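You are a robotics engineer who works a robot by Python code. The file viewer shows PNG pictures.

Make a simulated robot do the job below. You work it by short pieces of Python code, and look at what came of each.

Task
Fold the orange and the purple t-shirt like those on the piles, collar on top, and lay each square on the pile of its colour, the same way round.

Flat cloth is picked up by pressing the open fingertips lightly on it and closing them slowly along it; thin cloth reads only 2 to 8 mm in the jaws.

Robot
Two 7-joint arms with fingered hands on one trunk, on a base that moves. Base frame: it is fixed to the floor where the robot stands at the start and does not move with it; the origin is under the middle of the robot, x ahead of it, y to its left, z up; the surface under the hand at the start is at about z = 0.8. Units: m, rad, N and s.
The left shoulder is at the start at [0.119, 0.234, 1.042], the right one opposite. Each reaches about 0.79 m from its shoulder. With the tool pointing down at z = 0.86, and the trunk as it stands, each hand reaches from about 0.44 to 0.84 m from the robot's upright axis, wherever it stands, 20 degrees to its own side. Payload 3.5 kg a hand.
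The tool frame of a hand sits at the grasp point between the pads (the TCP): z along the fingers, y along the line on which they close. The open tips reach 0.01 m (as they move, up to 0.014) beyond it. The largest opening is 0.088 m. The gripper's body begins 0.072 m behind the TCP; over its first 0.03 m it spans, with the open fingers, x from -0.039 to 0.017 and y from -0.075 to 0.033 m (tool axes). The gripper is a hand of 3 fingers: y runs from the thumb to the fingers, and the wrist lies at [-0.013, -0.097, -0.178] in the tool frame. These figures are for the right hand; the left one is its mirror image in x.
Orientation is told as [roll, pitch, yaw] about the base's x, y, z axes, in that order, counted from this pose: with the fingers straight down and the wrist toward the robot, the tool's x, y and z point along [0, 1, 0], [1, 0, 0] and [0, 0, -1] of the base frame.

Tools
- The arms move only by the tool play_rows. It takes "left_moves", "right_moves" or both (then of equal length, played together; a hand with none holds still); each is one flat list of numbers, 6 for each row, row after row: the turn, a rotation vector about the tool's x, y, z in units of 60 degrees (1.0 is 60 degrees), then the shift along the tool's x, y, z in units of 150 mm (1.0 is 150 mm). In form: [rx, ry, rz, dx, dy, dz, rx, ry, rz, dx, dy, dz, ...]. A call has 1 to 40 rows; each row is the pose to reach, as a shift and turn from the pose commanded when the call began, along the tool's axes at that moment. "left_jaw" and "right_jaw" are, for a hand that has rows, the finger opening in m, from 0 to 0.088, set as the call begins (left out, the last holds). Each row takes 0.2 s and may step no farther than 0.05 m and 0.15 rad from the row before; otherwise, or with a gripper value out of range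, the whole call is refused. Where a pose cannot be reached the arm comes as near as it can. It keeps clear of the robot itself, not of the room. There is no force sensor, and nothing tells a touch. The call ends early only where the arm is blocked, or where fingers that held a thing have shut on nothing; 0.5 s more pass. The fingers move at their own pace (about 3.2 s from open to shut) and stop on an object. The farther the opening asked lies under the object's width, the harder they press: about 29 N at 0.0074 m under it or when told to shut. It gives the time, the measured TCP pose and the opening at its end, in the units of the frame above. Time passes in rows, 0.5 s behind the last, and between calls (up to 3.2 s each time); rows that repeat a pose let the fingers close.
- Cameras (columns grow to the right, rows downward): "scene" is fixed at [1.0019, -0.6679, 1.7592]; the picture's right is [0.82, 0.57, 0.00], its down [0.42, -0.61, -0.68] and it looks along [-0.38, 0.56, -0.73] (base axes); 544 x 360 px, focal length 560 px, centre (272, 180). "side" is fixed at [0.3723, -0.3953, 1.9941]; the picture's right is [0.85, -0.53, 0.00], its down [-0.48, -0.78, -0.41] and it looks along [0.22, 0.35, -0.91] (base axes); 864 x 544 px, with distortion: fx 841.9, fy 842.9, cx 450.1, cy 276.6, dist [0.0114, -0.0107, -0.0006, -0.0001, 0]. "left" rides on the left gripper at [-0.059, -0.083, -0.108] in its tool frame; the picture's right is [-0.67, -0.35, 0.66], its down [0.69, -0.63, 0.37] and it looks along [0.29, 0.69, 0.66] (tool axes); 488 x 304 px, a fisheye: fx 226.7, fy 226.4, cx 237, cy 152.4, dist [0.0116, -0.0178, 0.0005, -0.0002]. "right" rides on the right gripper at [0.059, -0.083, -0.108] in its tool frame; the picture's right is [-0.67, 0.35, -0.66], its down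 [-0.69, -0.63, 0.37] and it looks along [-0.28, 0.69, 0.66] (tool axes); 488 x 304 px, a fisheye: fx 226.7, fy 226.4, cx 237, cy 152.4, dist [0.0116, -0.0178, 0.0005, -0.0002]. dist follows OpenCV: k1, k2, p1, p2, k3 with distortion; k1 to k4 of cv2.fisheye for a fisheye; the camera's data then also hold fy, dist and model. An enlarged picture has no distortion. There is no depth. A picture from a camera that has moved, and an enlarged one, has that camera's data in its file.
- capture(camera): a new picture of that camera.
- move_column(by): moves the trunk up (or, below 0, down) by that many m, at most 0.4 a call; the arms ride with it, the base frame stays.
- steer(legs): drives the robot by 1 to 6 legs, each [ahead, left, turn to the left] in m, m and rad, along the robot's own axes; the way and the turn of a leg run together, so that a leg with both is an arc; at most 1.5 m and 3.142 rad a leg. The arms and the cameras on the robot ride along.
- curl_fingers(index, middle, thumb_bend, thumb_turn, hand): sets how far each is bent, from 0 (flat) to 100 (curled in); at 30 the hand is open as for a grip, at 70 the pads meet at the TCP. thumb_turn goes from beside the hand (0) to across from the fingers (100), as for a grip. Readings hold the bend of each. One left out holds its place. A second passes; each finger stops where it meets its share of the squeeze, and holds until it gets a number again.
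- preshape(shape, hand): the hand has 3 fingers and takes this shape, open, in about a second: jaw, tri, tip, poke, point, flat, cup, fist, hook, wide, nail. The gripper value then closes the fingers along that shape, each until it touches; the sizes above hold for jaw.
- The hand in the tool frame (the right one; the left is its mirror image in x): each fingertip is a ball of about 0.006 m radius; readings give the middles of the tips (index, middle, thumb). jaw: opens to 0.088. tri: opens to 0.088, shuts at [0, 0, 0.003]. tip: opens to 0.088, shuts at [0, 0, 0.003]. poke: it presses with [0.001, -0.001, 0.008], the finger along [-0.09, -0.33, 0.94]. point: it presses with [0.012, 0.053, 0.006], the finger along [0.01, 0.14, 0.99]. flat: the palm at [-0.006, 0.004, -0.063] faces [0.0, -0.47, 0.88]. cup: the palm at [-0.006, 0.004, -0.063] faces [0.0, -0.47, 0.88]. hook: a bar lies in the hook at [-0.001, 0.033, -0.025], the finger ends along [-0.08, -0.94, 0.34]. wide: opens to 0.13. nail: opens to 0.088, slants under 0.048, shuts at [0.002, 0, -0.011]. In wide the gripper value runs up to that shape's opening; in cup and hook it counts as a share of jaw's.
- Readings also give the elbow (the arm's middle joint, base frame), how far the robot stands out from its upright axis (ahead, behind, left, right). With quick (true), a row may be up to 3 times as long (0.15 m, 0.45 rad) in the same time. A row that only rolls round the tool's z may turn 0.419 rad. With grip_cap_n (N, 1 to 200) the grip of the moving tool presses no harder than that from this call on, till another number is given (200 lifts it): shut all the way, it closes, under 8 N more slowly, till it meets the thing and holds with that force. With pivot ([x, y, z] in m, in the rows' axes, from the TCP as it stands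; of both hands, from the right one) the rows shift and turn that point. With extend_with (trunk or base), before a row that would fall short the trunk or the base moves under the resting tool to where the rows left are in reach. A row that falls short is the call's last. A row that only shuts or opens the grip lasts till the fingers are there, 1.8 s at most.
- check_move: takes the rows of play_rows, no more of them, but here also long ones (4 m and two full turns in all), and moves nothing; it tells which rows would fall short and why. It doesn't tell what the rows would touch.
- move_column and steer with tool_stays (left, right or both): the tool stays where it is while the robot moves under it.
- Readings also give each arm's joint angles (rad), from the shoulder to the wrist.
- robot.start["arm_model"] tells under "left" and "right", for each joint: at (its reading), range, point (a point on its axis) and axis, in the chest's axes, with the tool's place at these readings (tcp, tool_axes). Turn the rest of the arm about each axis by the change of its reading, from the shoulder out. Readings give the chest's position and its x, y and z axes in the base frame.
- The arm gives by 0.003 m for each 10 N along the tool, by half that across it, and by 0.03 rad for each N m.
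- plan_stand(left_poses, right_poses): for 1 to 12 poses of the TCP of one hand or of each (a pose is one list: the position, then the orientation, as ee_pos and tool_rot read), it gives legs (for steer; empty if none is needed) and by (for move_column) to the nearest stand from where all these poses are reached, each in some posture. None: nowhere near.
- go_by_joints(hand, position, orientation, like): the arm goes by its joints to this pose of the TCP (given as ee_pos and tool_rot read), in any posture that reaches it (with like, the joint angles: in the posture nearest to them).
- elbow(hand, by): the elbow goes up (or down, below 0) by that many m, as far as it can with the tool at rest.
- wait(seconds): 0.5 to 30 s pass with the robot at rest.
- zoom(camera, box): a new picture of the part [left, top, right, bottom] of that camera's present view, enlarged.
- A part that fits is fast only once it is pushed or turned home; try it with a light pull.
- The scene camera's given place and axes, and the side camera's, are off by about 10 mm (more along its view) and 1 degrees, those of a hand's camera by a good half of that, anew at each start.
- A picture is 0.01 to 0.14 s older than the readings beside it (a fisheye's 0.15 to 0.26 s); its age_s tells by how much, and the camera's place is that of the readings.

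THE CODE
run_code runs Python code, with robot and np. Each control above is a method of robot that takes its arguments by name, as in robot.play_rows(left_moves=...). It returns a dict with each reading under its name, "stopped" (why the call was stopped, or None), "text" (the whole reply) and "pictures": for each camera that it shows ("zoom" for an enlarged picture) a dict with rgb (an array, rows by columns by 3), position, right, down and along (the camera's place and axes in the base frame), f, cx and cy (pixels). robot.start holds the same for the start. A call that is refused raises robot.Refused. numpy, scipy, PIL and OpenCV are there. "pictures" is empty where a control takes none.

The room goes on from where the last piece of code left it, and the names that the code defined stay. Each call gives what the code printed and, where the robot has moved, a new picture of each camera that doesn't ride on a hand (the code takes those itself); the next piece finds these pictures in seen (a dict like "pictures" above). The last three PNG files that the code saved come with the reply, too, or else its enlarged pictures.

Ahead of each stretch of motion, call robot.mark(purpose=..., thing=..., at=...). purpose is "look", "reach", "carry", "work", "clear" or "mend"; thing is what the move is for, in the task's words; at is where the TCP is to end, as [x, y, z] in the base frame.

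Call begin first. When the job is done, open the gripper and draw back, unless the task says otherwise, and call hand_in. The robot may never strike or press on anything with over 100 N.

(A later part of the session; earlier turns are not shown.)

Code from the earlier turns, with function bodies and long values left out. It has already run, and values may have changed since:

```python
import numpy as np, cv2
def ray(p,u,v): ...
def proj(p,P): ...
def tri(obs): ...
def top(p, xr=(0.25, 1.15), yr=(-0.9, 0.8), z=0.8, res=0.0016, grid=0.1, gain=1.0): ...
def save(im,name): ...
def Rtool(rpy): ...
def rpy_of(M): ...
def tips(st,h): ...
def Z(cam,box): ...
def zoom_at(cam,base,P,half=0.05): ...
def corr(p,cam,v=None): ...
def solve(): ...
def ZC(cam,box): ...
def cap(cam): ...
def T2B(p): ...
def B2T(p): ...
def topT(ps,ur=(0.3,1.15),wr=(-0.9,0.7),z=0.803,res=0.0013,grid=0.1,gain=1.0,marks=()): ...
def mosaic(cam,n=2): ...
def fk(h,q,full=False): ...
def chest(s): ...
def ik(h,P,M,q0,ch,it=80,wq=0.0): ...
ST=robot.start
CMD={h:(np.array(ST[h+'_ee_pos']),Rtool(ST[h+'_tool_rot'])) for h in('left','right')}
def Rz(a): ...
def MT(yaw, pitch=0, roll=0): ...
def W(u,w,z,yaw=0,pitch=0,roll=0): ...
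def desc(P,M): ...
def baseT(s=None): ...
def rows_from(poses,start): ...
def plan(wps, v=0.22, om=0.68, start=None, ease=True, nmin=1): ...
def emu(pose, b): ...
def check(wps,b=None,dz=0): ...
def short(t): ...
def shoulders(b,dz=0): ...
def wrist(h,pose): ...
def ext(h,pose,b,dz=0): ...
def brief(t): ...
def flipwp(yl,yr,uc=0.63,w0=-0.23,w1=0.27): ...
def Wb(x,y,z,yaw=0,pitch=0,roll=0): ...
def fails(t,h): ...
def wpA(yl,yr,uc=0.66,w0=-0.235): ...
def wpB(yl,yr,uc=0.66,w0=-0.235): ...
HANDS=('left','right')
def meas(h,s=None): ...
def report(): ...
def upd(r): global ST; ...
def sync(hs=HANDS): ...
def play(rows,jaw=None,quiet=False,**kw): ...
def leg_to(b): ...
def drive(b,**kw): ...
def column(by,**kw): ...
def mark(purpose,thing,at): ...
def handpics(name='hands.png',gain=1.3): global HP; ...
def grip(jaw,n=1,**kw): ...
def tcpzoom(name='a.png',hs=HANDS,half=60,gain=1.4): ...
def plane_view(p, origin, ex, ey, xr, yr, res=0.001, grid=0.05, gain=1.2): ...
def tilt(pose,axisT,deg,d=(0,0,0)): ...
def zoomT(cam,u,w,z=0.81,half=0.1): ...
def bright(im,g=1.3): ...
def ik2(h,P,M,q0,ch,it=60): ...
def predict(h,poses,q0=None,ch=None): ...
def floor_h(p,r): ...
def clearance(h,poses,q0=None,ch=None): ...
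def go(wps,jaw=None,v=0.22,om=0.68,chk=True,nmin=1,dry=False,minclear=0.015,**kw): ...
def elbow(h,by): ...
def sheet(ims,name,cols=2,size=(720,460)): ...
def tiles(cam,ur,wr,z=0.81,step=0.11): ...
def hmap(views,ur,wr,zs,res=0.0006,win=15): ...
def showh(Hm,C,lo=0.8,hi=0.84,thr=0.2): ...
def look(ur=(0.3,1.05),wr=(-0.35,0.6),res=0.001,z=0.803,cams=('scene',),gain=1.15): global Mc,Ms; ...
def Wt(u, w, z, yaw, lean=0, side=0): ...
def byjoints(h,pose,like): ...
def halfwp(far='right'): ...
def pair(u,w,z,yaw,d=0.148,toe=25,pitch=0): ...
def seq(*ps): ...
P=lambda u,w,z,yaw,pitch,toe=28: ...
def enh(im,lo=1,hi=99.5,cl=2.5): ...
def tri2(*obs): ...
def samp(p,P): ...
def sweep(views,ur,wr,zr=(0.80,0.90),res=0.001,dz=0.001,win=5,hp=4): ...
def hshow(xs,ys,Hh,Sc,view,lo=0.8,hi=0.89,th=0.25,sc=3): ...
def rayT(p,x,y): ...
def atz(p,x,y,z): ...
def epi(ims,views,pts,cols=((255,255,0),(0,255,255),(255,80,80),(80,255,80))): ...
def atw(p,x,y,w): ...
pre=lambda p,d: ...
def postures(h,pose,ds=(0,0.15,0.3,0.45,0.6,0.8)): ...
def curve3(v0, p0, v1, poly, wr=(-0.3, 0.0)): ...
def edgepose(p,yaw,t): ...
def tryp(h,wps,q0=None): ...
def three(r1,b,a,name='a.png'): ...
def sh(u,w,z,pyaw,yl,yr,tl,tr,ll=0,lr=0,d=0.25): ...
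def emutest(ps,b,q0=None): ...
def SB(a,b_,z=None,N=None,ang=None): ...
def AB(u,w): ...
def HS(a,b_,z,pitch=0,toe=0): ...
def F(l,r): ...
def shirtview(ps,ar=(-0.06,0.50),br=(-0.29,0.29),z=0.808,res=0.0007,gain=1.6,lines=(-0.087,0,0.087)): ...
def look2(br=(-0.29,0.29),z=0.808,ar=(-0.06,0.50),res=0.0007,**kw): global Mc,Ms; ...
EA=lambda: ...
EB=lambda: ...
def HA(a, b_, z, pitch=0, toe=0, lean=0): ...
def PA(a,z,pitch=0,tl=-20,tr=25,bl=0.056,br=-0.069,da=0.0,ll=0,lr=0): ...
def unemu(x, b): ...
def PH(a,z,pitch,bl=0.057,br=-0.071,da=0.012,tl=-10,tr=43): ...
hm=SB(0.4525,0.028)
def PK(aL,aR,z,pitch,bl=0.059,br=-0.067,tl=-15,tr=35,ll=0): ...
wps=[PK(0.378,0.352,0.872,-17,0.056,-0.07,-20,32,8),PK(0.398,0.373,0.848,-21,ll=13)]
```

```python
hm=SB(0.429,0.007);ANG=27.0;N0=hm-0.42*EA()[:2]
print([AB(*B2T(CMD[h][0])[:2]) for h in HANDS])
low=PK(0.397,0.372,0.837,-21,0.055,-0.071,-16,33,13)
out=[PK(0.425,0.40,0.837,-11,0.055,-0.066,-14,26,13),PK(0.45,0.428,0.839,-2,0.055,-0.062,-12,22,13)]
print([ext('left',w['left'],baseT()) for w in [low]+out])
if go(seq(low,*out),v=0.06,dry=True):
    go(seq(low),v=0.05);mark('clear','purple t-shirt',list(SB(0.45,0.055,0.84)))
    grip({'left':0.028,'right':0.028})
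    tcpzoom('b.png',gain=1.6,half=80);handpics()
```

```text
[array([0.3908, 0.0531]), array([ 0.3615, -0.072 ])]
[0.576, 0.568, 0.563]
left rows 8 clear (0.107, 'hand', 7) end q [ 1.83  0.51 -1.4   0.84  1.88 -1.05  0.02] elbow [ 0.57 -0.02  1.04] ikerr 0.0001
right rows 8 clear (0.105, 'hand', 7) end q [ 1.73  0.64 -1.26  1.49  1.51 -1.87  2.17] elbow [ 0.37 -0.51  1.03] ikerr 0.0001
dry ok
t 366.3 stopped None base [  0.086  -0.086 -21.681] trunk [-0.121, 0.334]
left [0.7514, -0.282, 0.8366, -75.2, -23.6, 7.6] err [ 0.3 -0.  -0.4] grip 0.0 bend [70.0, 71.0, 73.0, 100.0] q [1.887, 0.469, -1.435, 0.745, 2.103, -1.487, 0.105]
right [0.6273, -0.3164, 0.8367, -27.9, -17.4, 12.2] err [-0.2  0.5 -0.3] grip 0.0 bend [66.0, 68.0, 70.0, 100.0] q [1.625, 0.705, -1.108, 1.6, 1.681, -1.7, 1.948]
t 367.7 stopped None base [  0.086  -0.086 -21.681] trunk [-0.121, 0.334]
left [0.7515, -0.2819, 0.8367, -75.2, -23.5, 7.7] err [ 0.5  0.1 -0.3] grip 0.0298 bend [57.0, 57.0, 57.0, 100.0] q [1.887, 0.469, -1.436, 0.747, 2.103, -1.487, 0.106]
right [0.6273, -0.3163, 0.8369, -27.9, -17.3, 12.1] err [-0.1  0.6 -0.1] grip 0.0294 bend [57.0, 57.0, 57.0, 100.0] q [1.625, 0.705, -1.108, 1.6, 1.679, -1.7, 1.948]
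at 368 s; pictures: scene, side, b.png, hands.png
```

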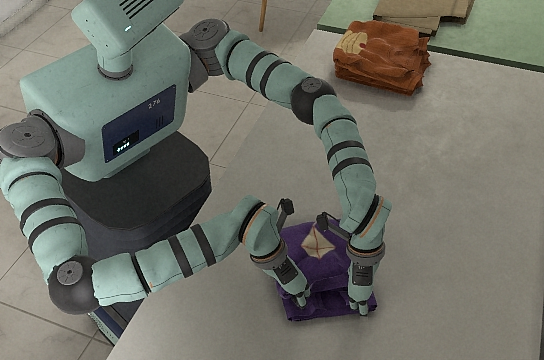

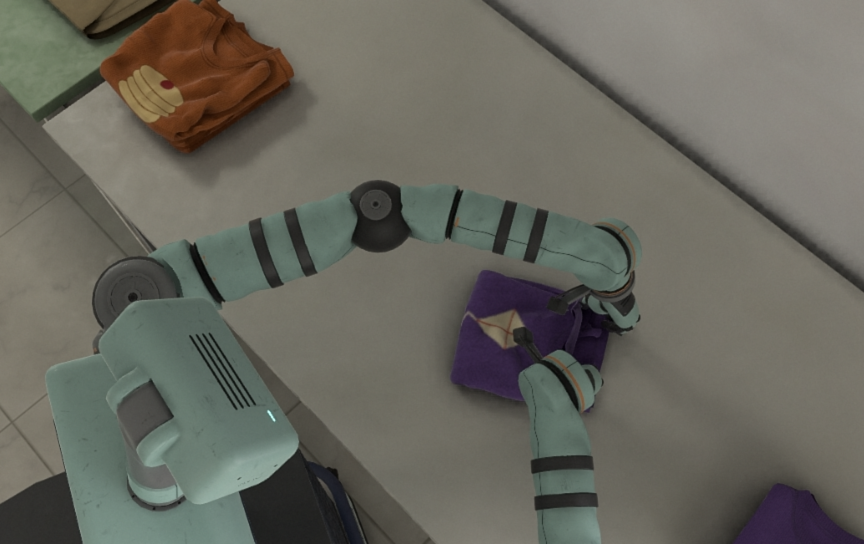

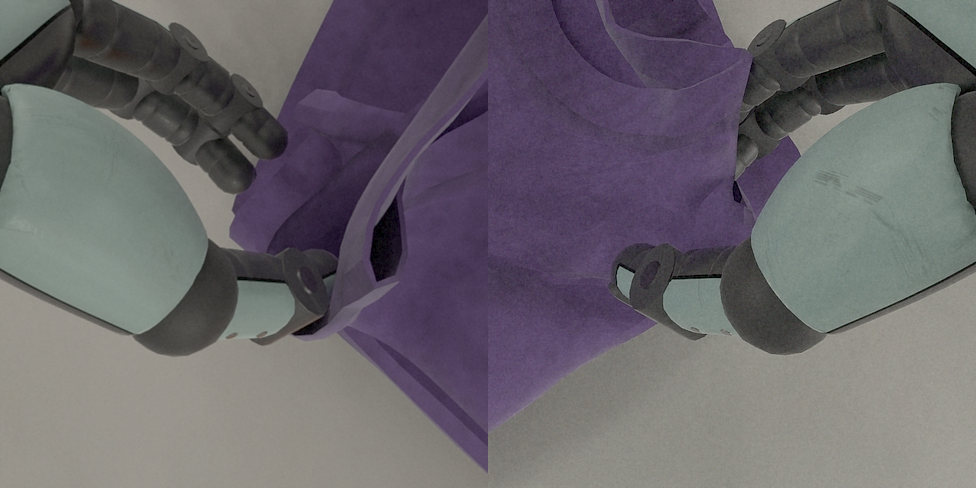

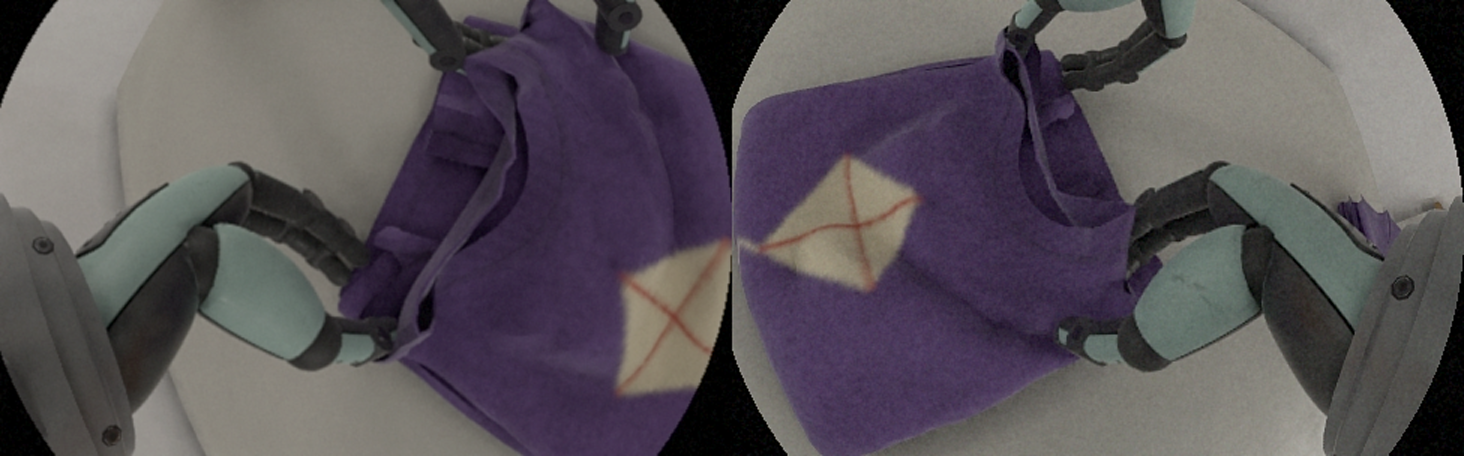

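```python
out=[{'left':HA(0.425,0.057,0.838,-13,-14,13),'right':HA(0.392,-0.068,0.842,-16,28)},{'left':HA(0.45,0.057,0.841,-3,-12,13),'right':HA(0.425,-0.064,0.853,-8,24)}]
if go(seq(*out),v=0.06):
    look2(br=(-0.15,0.15),ar=(0.13,0.5),res=0.0005);handpics()
```

```text
t 369.6 stopped None base [  0.086  -0.086 -21.681] trunk [-0.121, 0.334]
left [0.7767, -0.3284, 0.8407, -73.9, -5.5, 12.1] err [-0.2 -0.2 -0.3] grip 0.0298 bend [57.0, 57.0, 57.0, 100.0] q [1.841, 0.518, -1.395, 0.853, 1.873, -1.082, 0.051]
right [0.6579, -0.3607, 0.8527, -38.9, -7.4, 3.3] err [ 0.2  0.2 -0.3] grip 0.0291 bend [58.0, 57.0, 57.0, 100.0] q [1.733, 0.677, -1.206, 1.499, 1.607, -1.84, 2.091]
at 370 s; pictures: scene, side, a.png, hands.png
```

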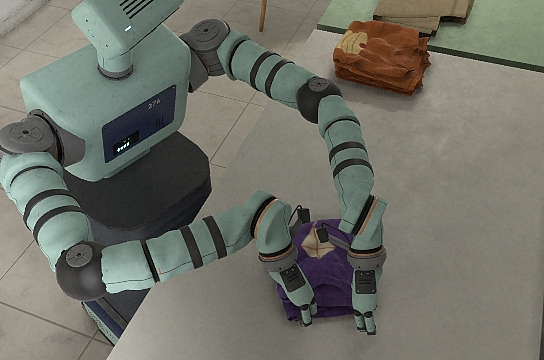

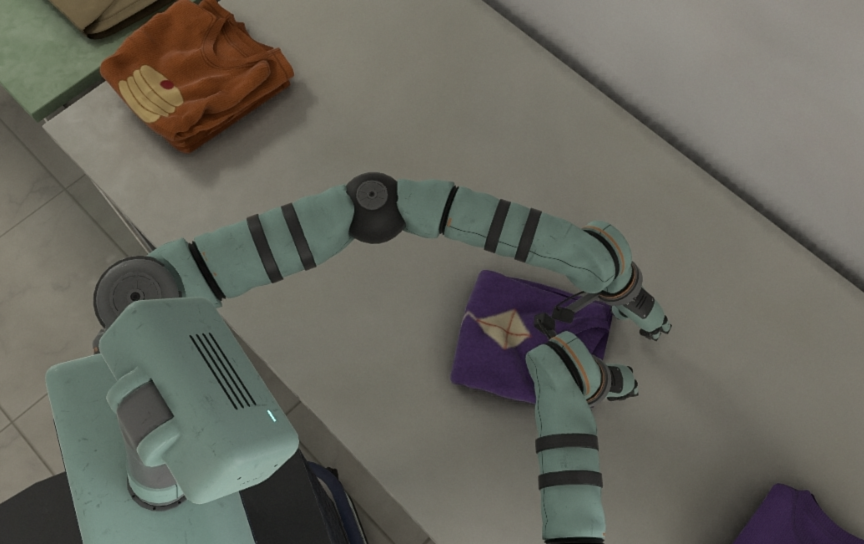

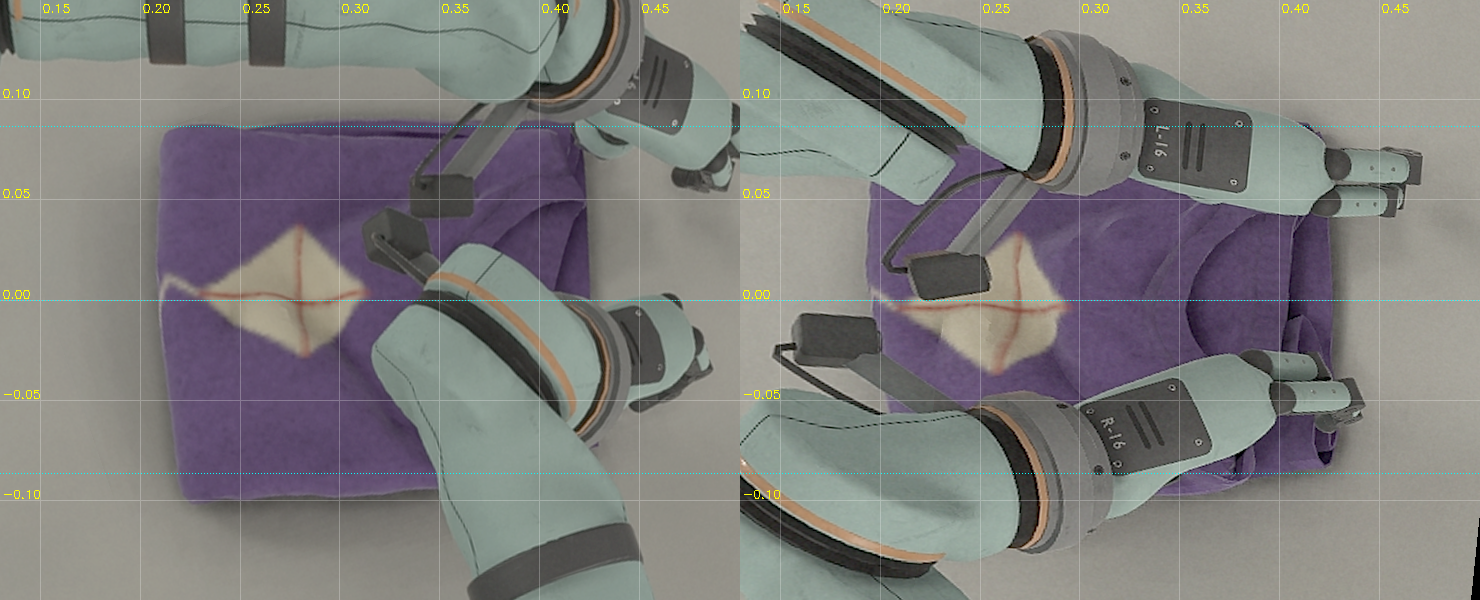

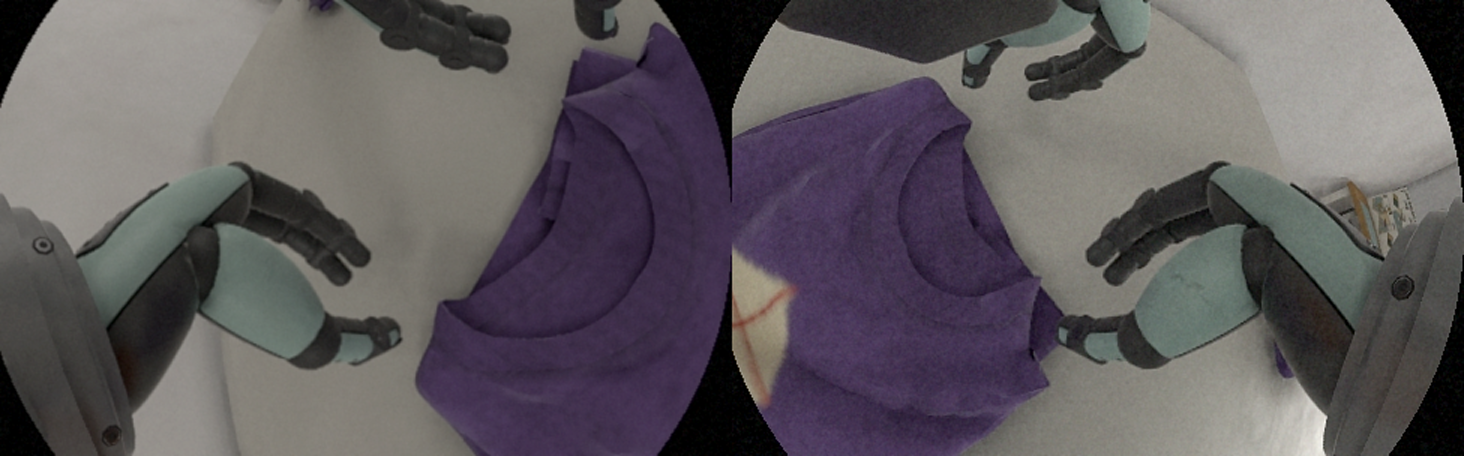

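```python
zl=ZC('left',[260,0,488,290]);zr=ZC('right',[20,40,250,304]);zs_=zoomT('scene',*SB(0.41,0),0.82,0.11)
ims=[shirtview([v],(0.33,0.47),(-0.12,0.12),z=0.825,res=0.0003,gain=1.7,lines=()) for v in (zl,zr,zs_)]
save(np.hstack(ims),'a.png');print(B2T(zl['position']),B2T(zr['position']),AB(*B2T(zl['position'])[:2]),AB(*B2T(zr['position'])[:2]))
save(cv2.resize(enh(zs_['rgb']),None,fx=2,fy=2,interpolation=cv2.INTER_CUBIC),'b.png')
```

```text
[ 0.67976043 -0.28126395  0.9409063 ] [ 0.63885971 -0.27572817  0.97123158] [ 0.364  -0.0082] [ 0.3405 -0.0421]
at 370 s; pictures: a.png, b.png
```

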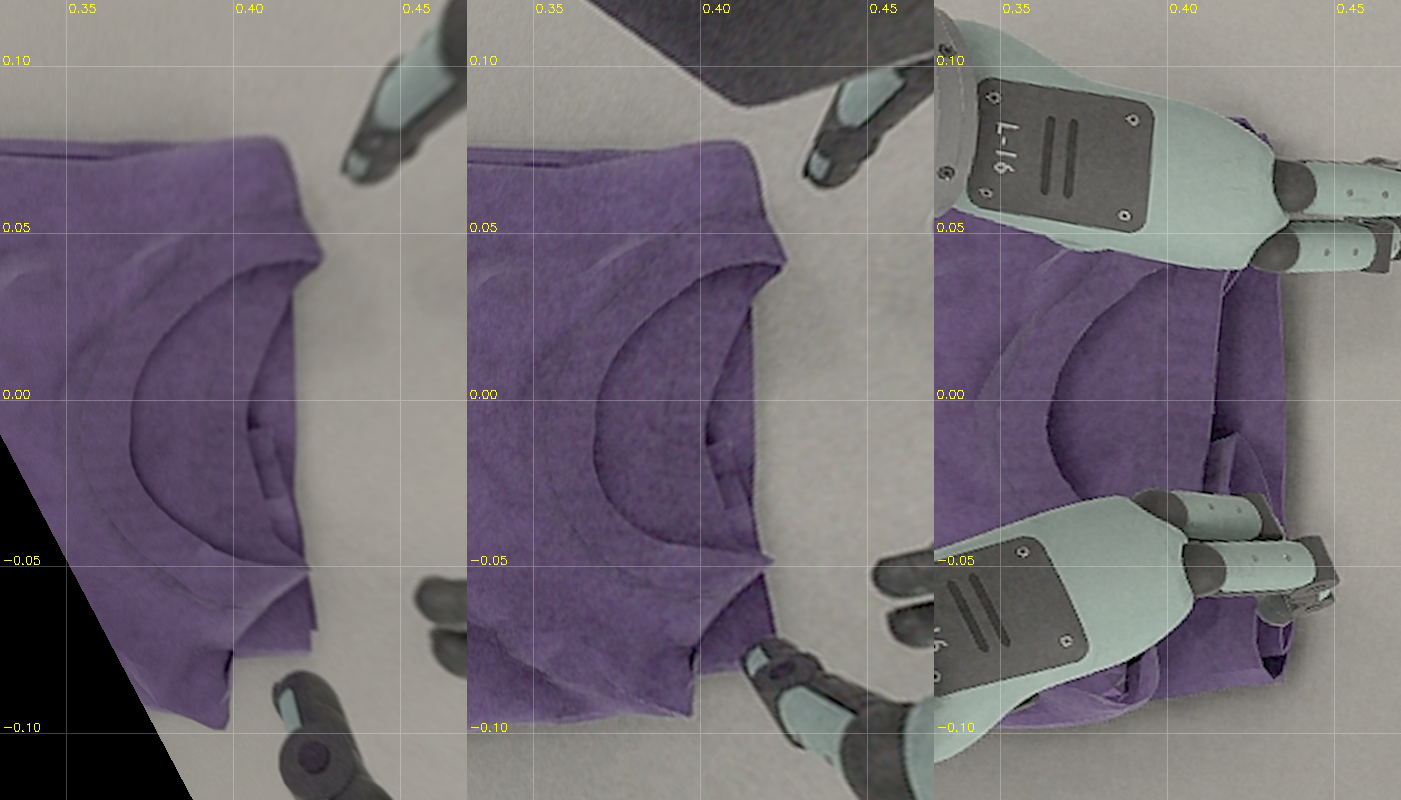

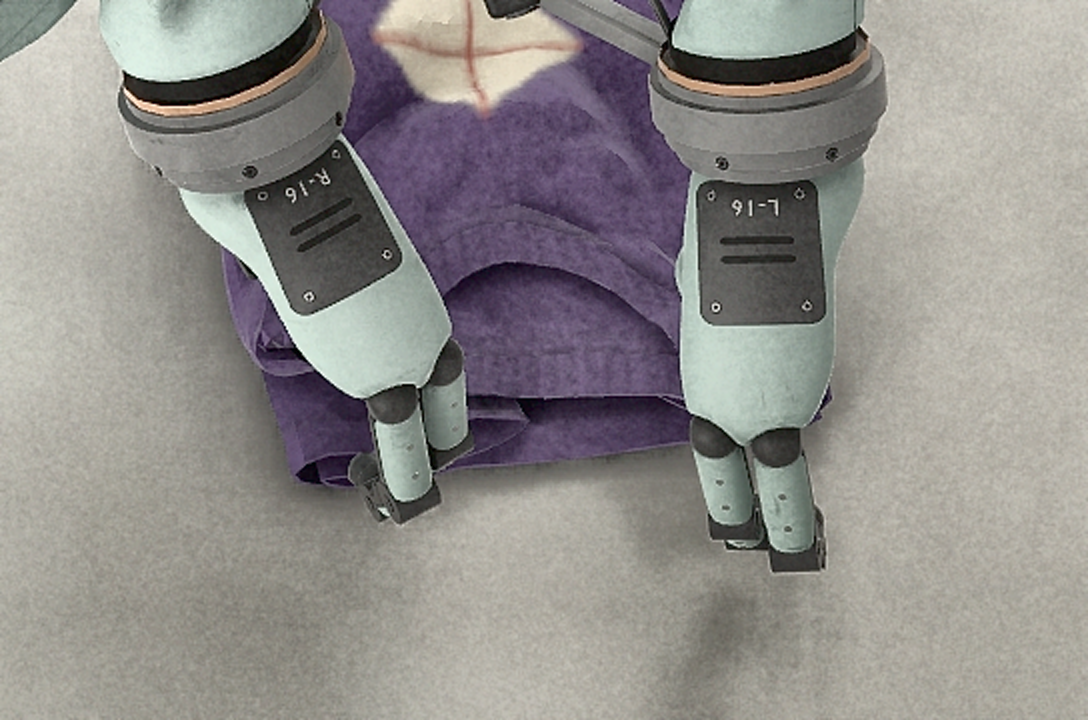

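```python
GT={'left':HA(0.409,0.055,0.812,-5,-24),'right':HA(0.411,-0.056,0.812,-5,27)}
upT={'left':HA(0.409,0.055,0.85,-3,-24,2),'right':HA(0.411,-0.056,0.85,-3,27)}
print([ext(h,GT[h],baseT()) for h in HANDS])
go(seq({'left':HA(0.44,0.057,0.862,-3,-20,8),'right':HA(0.42,-0.06,0.862,-5,26)},upT,GT),dry=True)
nb=ZC('right',[385,105,480,260]);save(cv2.resize(bright(nb['rgb']),None,fx=1.6,fy=1.6,interpolation=cv2.INTER_CUBIC),'a.png')
```

```text
[0.573, 0.473]
left rows 5 clear (0.08, 'hand', 4) end q [ 1.7   0.53 -1.2   0.73  2.21 -1.29 -0.33] elbow [0.58 0.   1.01] ikerr 0.0001
right rows 5 clear (0.08, 'hand', 4) end q [ 1.67  0.62 -1.25  1.5   1.45 -1.77  2.07] elbow [ 0.37 -0.51  1.01] ikerr 0.0001
dry ok
at 370 s; pictures: scene, side, a.png
```

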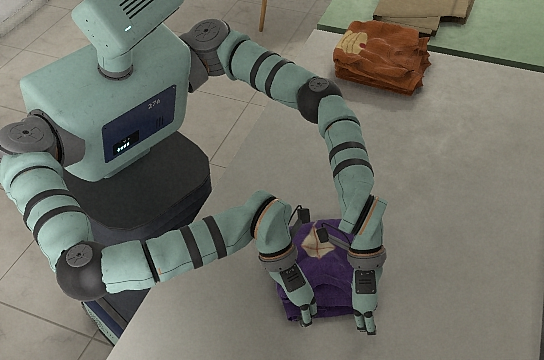

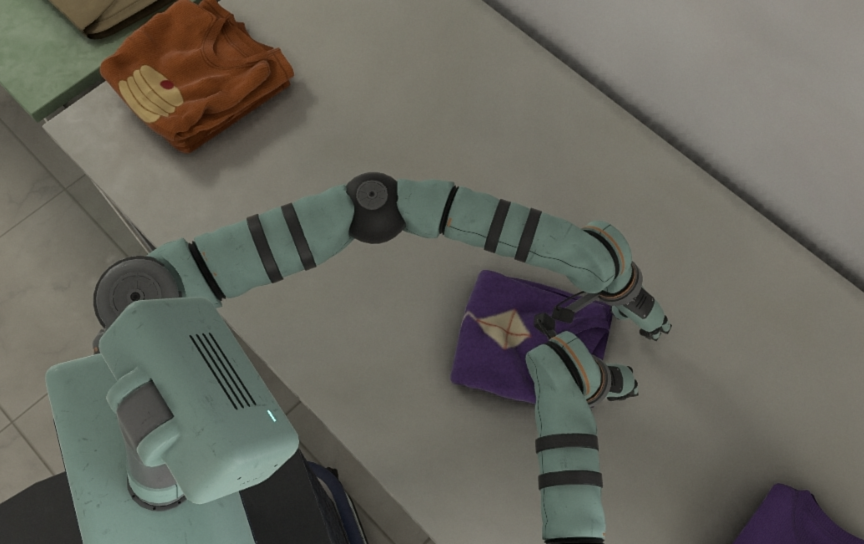

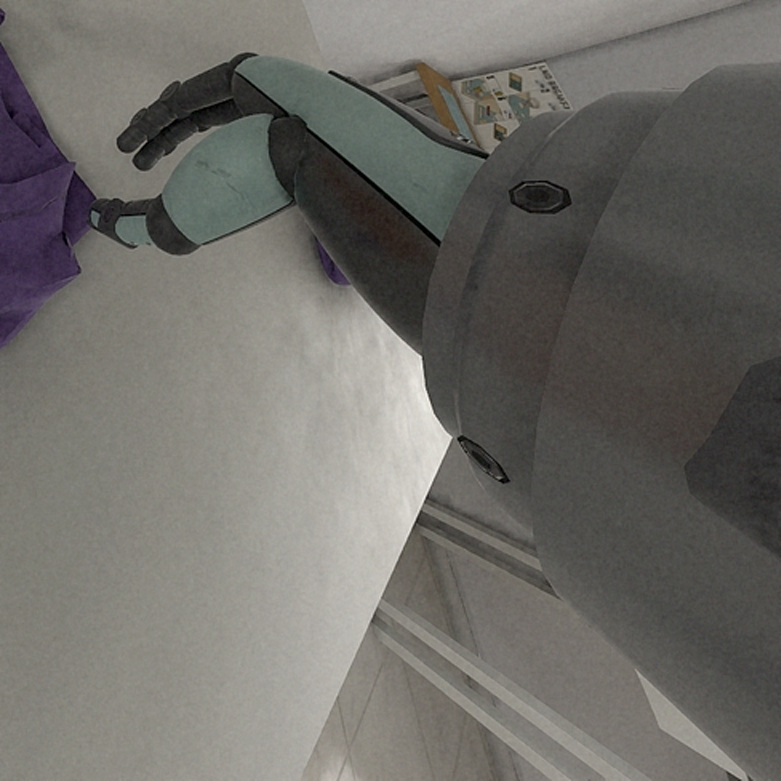

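```python
print([atz(nb,420/1.6,65/1.6,z).round(2) for z in (0.7,0.75,0.8,0.85)],rayT(nb,420/1.6,65/1.6))
mark('reach','purple t-shirt',list(SB(0.409,0.055,0.812)))
m={'left':HA(0.44,0.057,0.862,-3,-20,8),'right':HA(0.42,-0.06,0.862,-5,26)}
if go(seq(m,upT),jaw={'left':0.054,'right':0.06},v=0.06,nmin=6):
    go(seq(GT),v=0.05)
    tcpzoom('a.png',gain=1.6,half=85);handpics()
```

```text
[array([ 1.22, -2.41,  0.7 ]), array([ 1.12, -2.02,  0.75]), array([ 1.01, -1.63,  0.8 ]), array([ 0.9 , -1.23,  0.85])] (array([ 0.63885971, -0.27572817,  0.97123158]), array([ 0.262054  , -0.95737921, -0.12146092]))
t 371.4 stopped None base [  0.086  -0.086 -21.681] trunk [-0.121, 0.334]
left [0.757, -0.2926, 0.8495, -86.8, -3.6, 0.5] err [ 0.5  0.1 -0.5] grip 0.0518 bend [46.0, 46.0, 47.0, 100.0] q [1.763, 0.627, -1.244, 0.883, 2.201, -1.257, -0.243]
right [0.6586, -0.344, 0.8494, -36.1, -2.9, 1.4] err [ 0.   0.9 -0.6] grip 0.0592 bend [43.0, 43.0, 43.0, 99.0] q [1.742, 0.641, -1.241, 1.539, 1.534, -1.855, 2.119]
t 372.8 stopped None base [  0.086  -0.086 -21.681] trunk [-0.121, 0.334]
left [0.7562, -0.2928, 0.813, -87.1, -4.7, -1.8] err [-0.3 -0.1  1. ] grip 0.0525 bend [46.0, 46.0, 46.0, 100.0] q [1.71, 0.557, -1.225, 0.771, 2.208, -1.271, -0.307]
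right [0.6585, -0.3437, 0.8133, -36.0, -4.6, 2.2] err [-0.   1.1  1.3] grip 0.0586 bend [43.0, 43.0, 43.0, 99.0] q [1.674, 0.62, -1.25, 1.51, 1.464, -1.78, 2.086]
at 373 s; pictures: scene, side, a.png, hands.png
```

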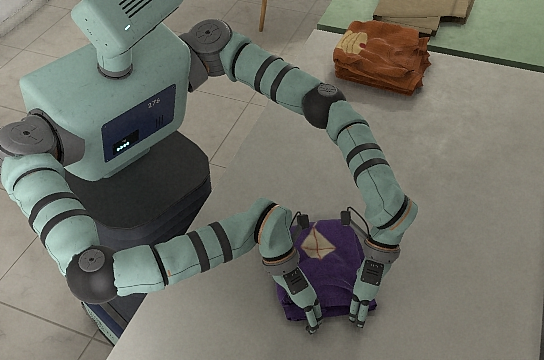

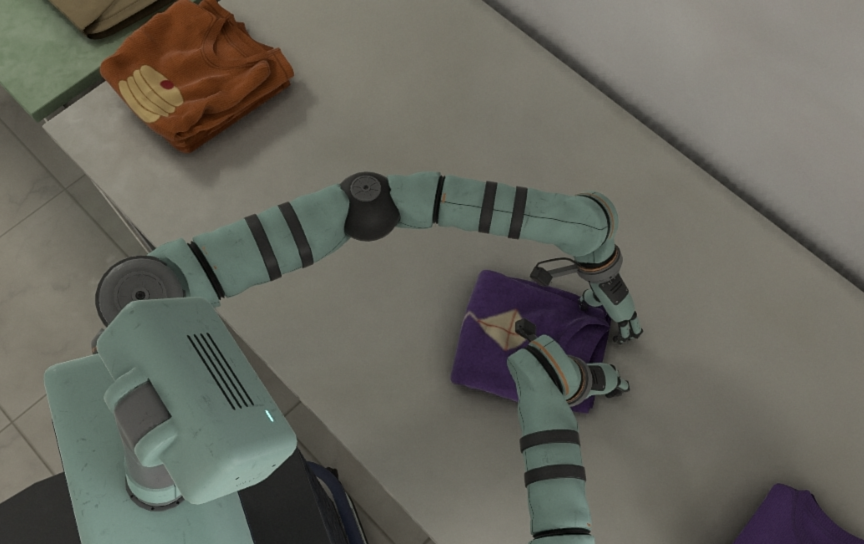

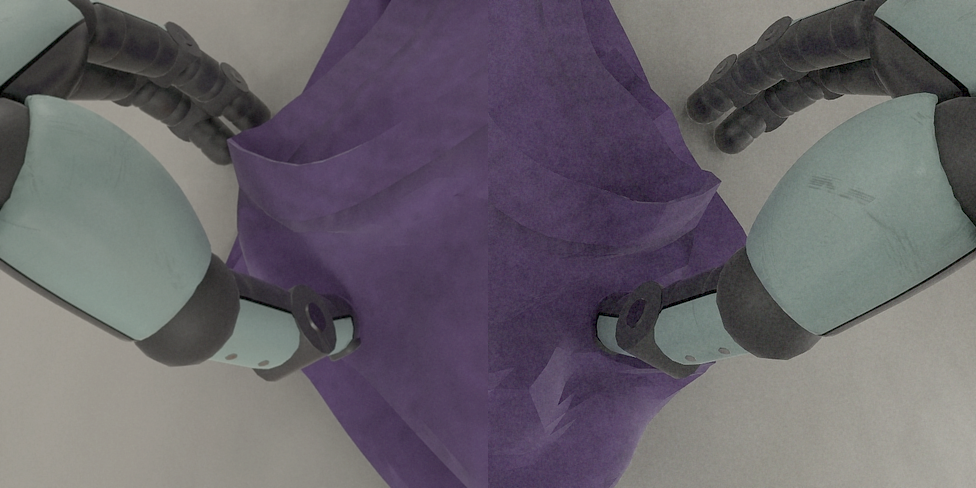

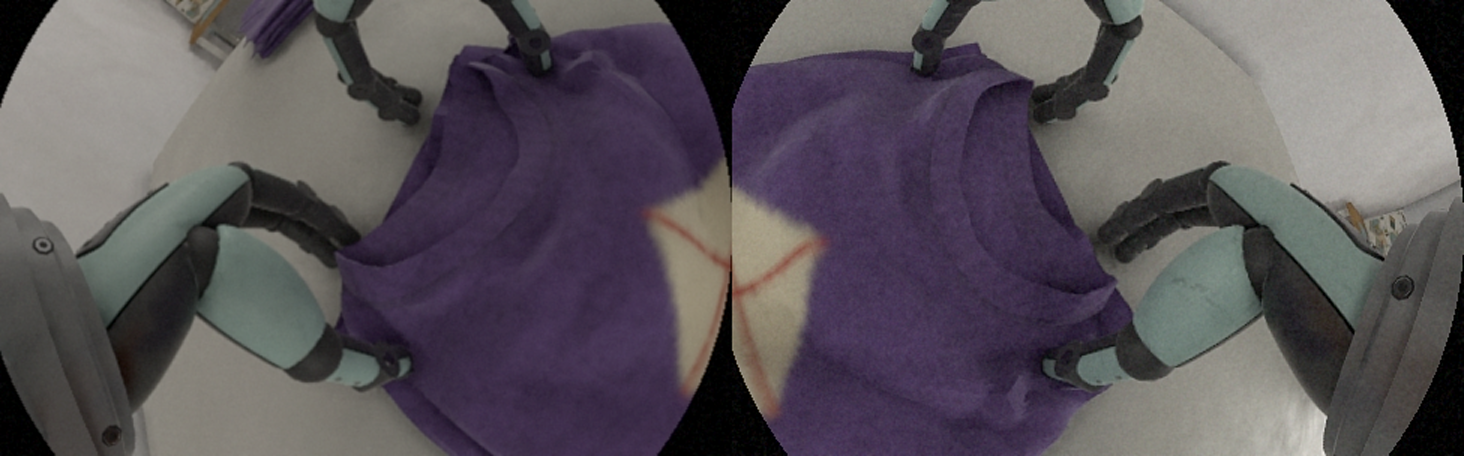

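```python
GT2={'left':HA(0.408,0.055,0.8095,-6,-24),'right':HA(0.409,-0.056,0.8095,-6,27)}
go(seq(GT2),v=0.03)
grip({'left':0.0,'right':0.0},n=1)
if max(ST['left_grip_width'],ST['right_grip_width'])>0.012: grip({'left':0.0,'right':0.0})
print(ST['left_fingertips'],ST['right_fingertips'])
mark('carry','purple t-shirt',[0.73,-0.645,0.865])
go(seq({'left':HA(0.398,0.055,0.86,-2,-24,2),'right':HA(0.399,-0.056,0.86,-2,27)}),v=0.07)
print(ST['left_fingertips'],ST['right_fingertips'])
tcpzoom('b.png',gain=1.6,half=85);b=zoomT('scene',*SB(0.38,0),0.83,0.10)
save(cv2.resize(enh(b['rgb']),None,fx=2,fy=2,interpolation=cv2.INTER_CUBIC),'a.png');handpics()
```

```text
t 374.0 stopped None base [  0.086  -0.086 -21.681] trunk [-0.121, 0.334]
left [0.756, -0.2921, 0.8128, -87.2, -5.3, -2.5] err [-0.1 -0.4  3.3] grip 0.0547 bend [46.0, 46.0, 44.0, 99.0] q [1.716, 0.536, -1.222, 0.726, 2.227, -1.3, -0.316]
right [0.6578, -0.3429, 0.813, -36.1, -5.0, 2.6] err [0.2 0.2 3.5] grip 0.0598 bend [43.0, 42.0, 42.0, 99.0] q [1.67, 0.618, -1.244, 1.506, 1.466, -1.773, 2.082]
t 377.9 stopped None base [  0.086  -0.086 -21.681] trunk [-0.121, 0.334]
left [0.7558, -0.2912, 0.8125, -87.2, -5.6, -2.7] err [-0.3  0.6  3. ] grip 0.0 bend [73.0, 73.0, 57.0, 100.0] q [1.717, 0.534, -1.222, 0.723, 2.229, -1.307, -0.312]
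right [0.6574, -0.3414, 0.8128, -36.0, -5.4, 2.8] err [-0.2  1.6  3.3] grip 0.0 bend [73.0, 72.0, 60.0, 100.0] q [1.67, 0.618, -1.243, 1.504, 1.473, -1.772, 2.08]
[[-0.0052, -0.0039, 0.0012], [0.0092, -0.0048, 0.0027], [-0.0027, -0.0187, 0.0024]] [[0.0049, -0.0046, 0.0005], [-0.0084, -0.0017, 0.0033], [0.0001, -0.0189, 0.0016]]
t 379.6 stopped None base [  0.086  -0.086 -21.681] trunk [-0.121, 0.334]
left [0.7511, -0.2826, 0.8599, -86.9, -2.5, 0.8] err [-0.4  0.2 -0.1] grip 0.0 bend [72.0, 73.0, 57.0, 100.0] q [1.744, 0.695, -1.211, 1.0, 2.164, -1.25, -0.192]
right [0.6536, -0.3332, 0.8605, -36.1, -1.8, 0.8] err [0.6 1.  0.5] grip 0.0 bend [72.0, 72.0, 60.0, 100.0] q [1.772, 0.63, -1.248, 1.569, 1.564, -1.906, 2.175]
[[-0.0052, -0.0039, 0.0012], [0.0092, -0.0048, 0.0027], [-0.0027, -0.0187, 0.0024]] [[0.0048, -0.0023, 0.0018], [-0.0092, -0.0017, 0.0041], [-0.0009, -0.0175, 0.0027]]
at 380 s; pictures: scene, side, b.png, a.png, hands.png
```

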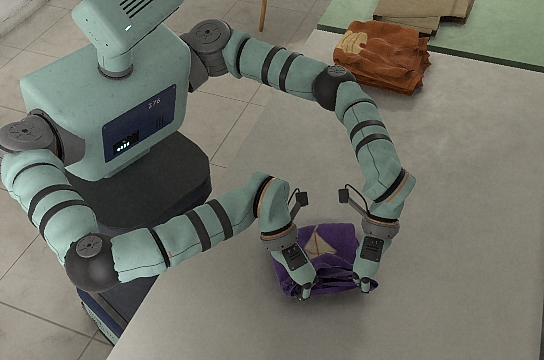

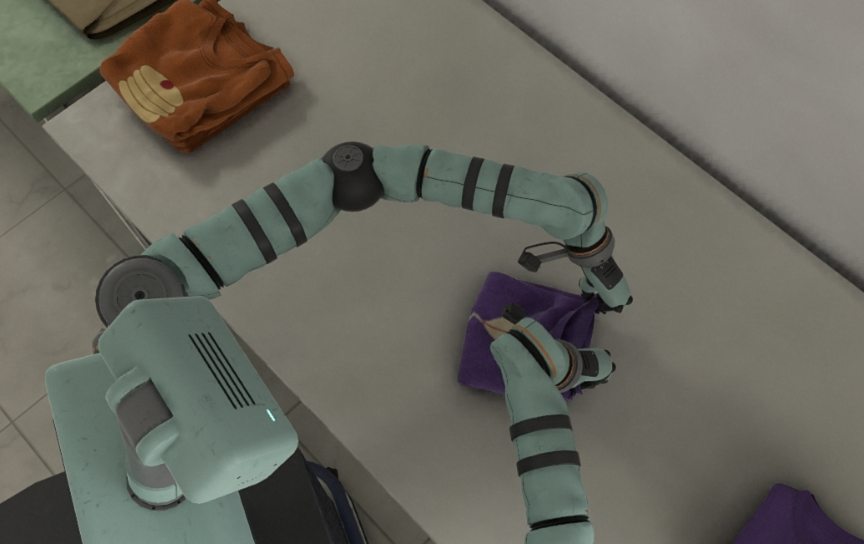

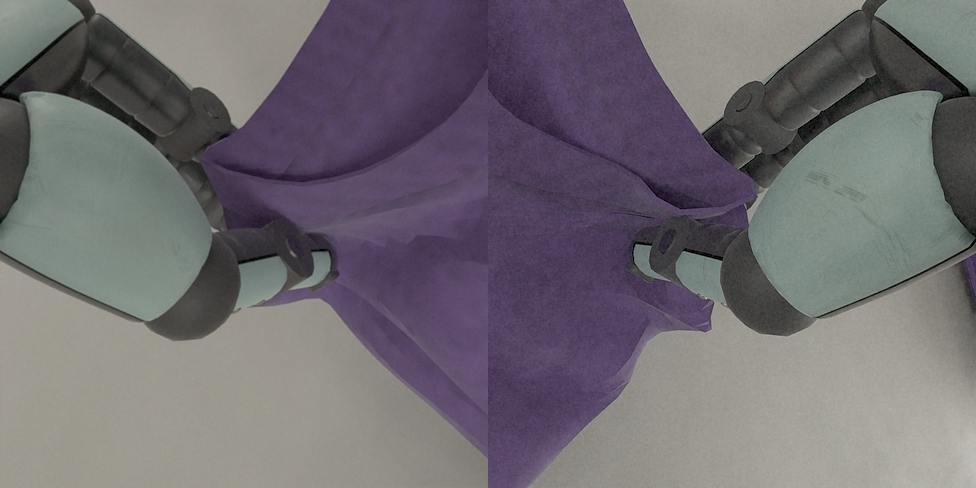

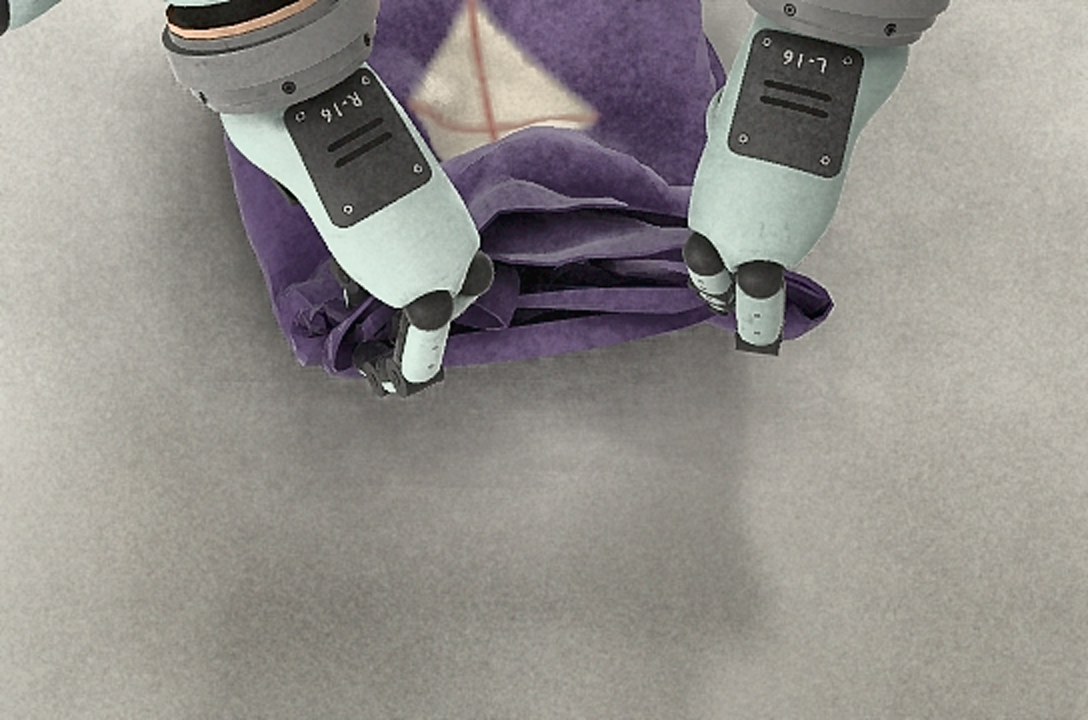

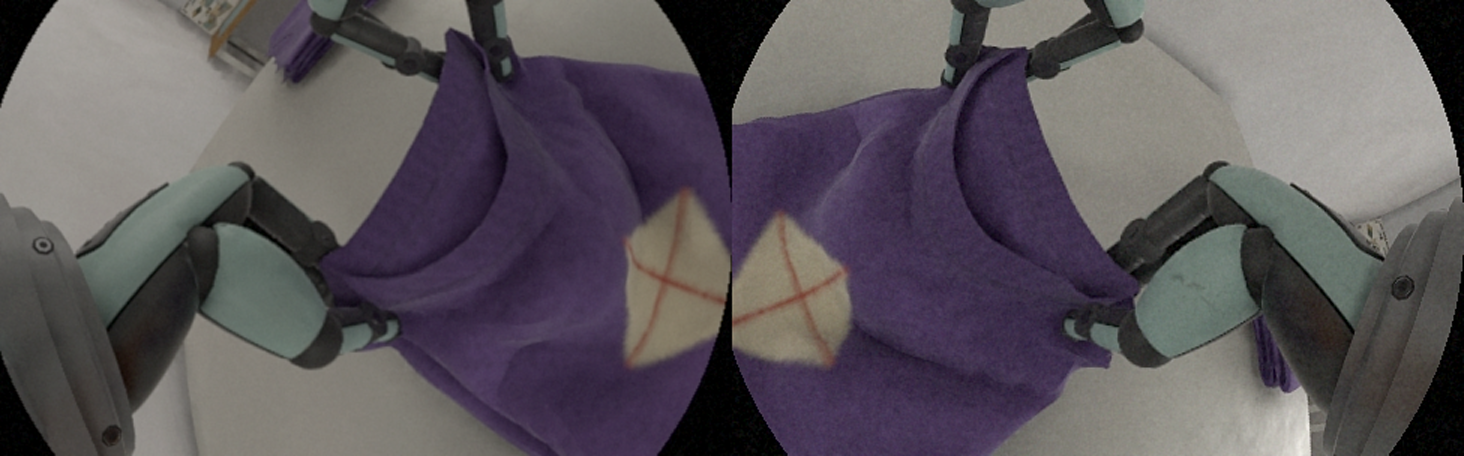

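```python
def PT(u,w,z,yaw,pitch=0,d=0.111,tl=-24,tr=27):
    a=np.radians(yaw);n=np.array([-np.sin(a),np.cos(a),0]);c=np.array([u,w,z])
    return {'left':tilt(W(*(c+n*d/2),yaw+tl),n,-pitch),'right':tilt(W(*(c-n*d/2),yaw+tr),n,-pitch)}
wps=[PT(*SB(0.365,0),0.935,-63,0),PT(*SB(0.29,0),1.01,-60,3),PT(0.60,-0.225,1.06,-42,6),PT(0.545,-0.27,1.07,-22,6)]
if go(seq(*wps),v=0.14,om=0.5,dry=True):
    go(seq(*wps),v=0.14,om=0.5)
    print(ST['left_fingertips'],ST['right_fingertips'])
    b=zoomT('scene',0.545,-0.27,0.98,0.15);save(cv2.resize(enh(b['rgb']),None,fx=2,fy=2,interpolation=cv2.INTER_CUBIC),'a.png');handpics()
```

```text
left rows 15 clear (0.14, 'hand', 0) end q [ 2.35  1.15 -1.37  2.05  1.97 -1.49  1.51] elbow [0.53 0.15 1.21] ikerr 0.0001
right rows 15 clear (0.139, 'hand', 0) end q [ 1.86  0.96 -0.73  2.04  2.02 -2.06  1.65] elbow [ 0.31 -0.57  1.11] ikerr 0.0001
dry ok
t 383.8 stopped None base [  0.086  -0.086 -21.681] trunk [-0.121, 0.334]
left [0.5653, -0.2179, 1.0703, -46.0, 5.6, 2.5] err [-0.5  0.6  0.3] grip 0.0 bend [72.0, 73.0, 60.0, 100.0] q [2.368, 1.161, -1.388, 2.059, 1.972, -1.491, 1.518]
right [0.5234, -0.3212, 1.0702, 5.3, 5.6, -2.6] err [-0.8  0.2  0.2] grip 0.0 bend [72.0, 72.0, 59.0, 100.0] q [1.868, 0.965, -0.731, 2.049, 2.032, -2.063, 1.663]
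[[-0.0052, -0.0039, 0.0012], [0.0084, -0.0037, 0.0019], [-0.0001, -0.0187, 0.0019]] [[0.0048, -0.0019, 0.0022], [-0.0092, -0.0017, 0.0041], [0.0018, -0.0162, 0.0021]]
at 384 s; pictures: scene, side, a.png, hands.png
```

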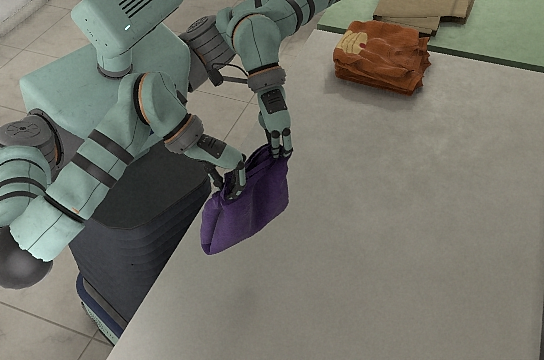

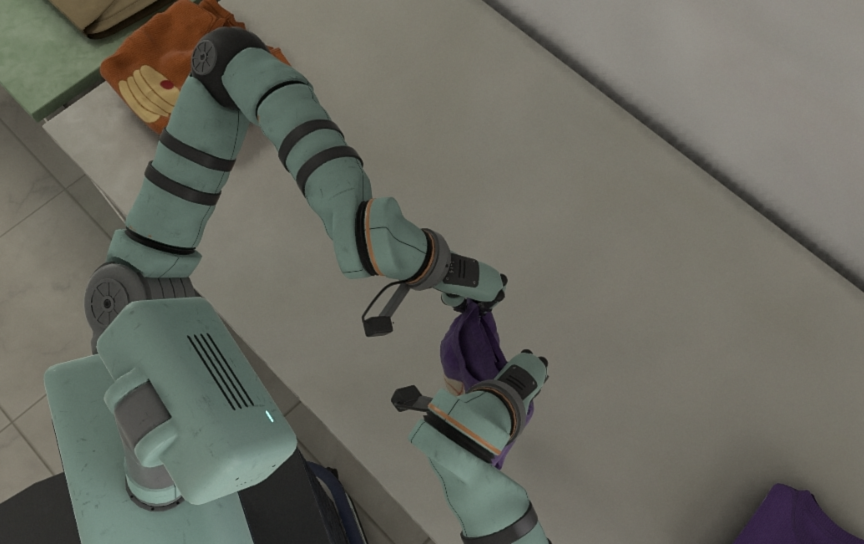

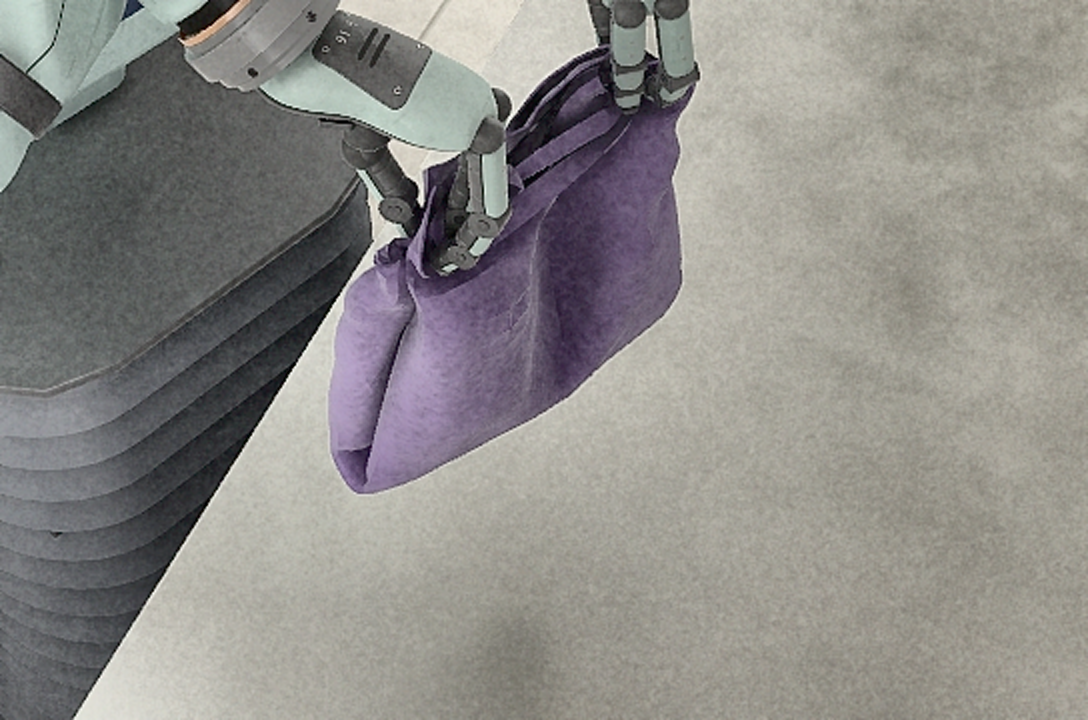

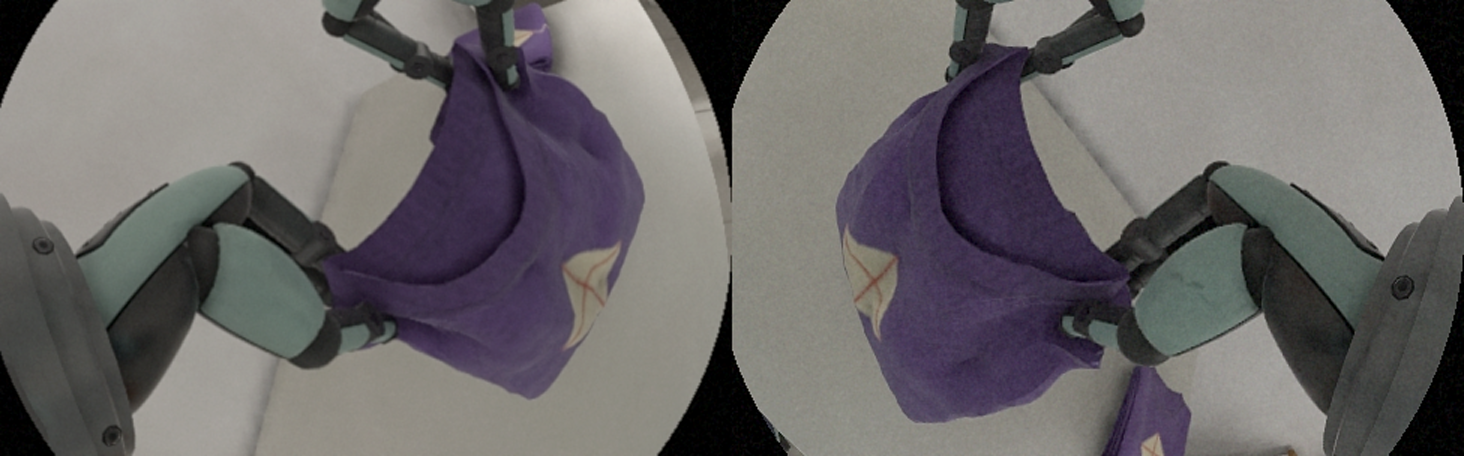

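```python
pr=ZC('right',[240,240,320,304]);pl=ZC('left',[315,0,380,55]);ps_=ZC('side',[730,470,864,544])
three(pr,ZC('scene',[190,130,310,265]),ps_,'a.png')
HP={h:cap(h) for h in HANDS}
hl=ZC('left',[300,90,450,280]);hr=ZC('right',[55,100,205,295])
sheet([enh(hl['rgb'],cl=1.5),enh(hr['rgb'],cl=1.5),enh(pl['rgb'],cl=1.5)],'b.png',3,(488,488))
```

```text
at 384 s; pictures: a.png, b.png
```

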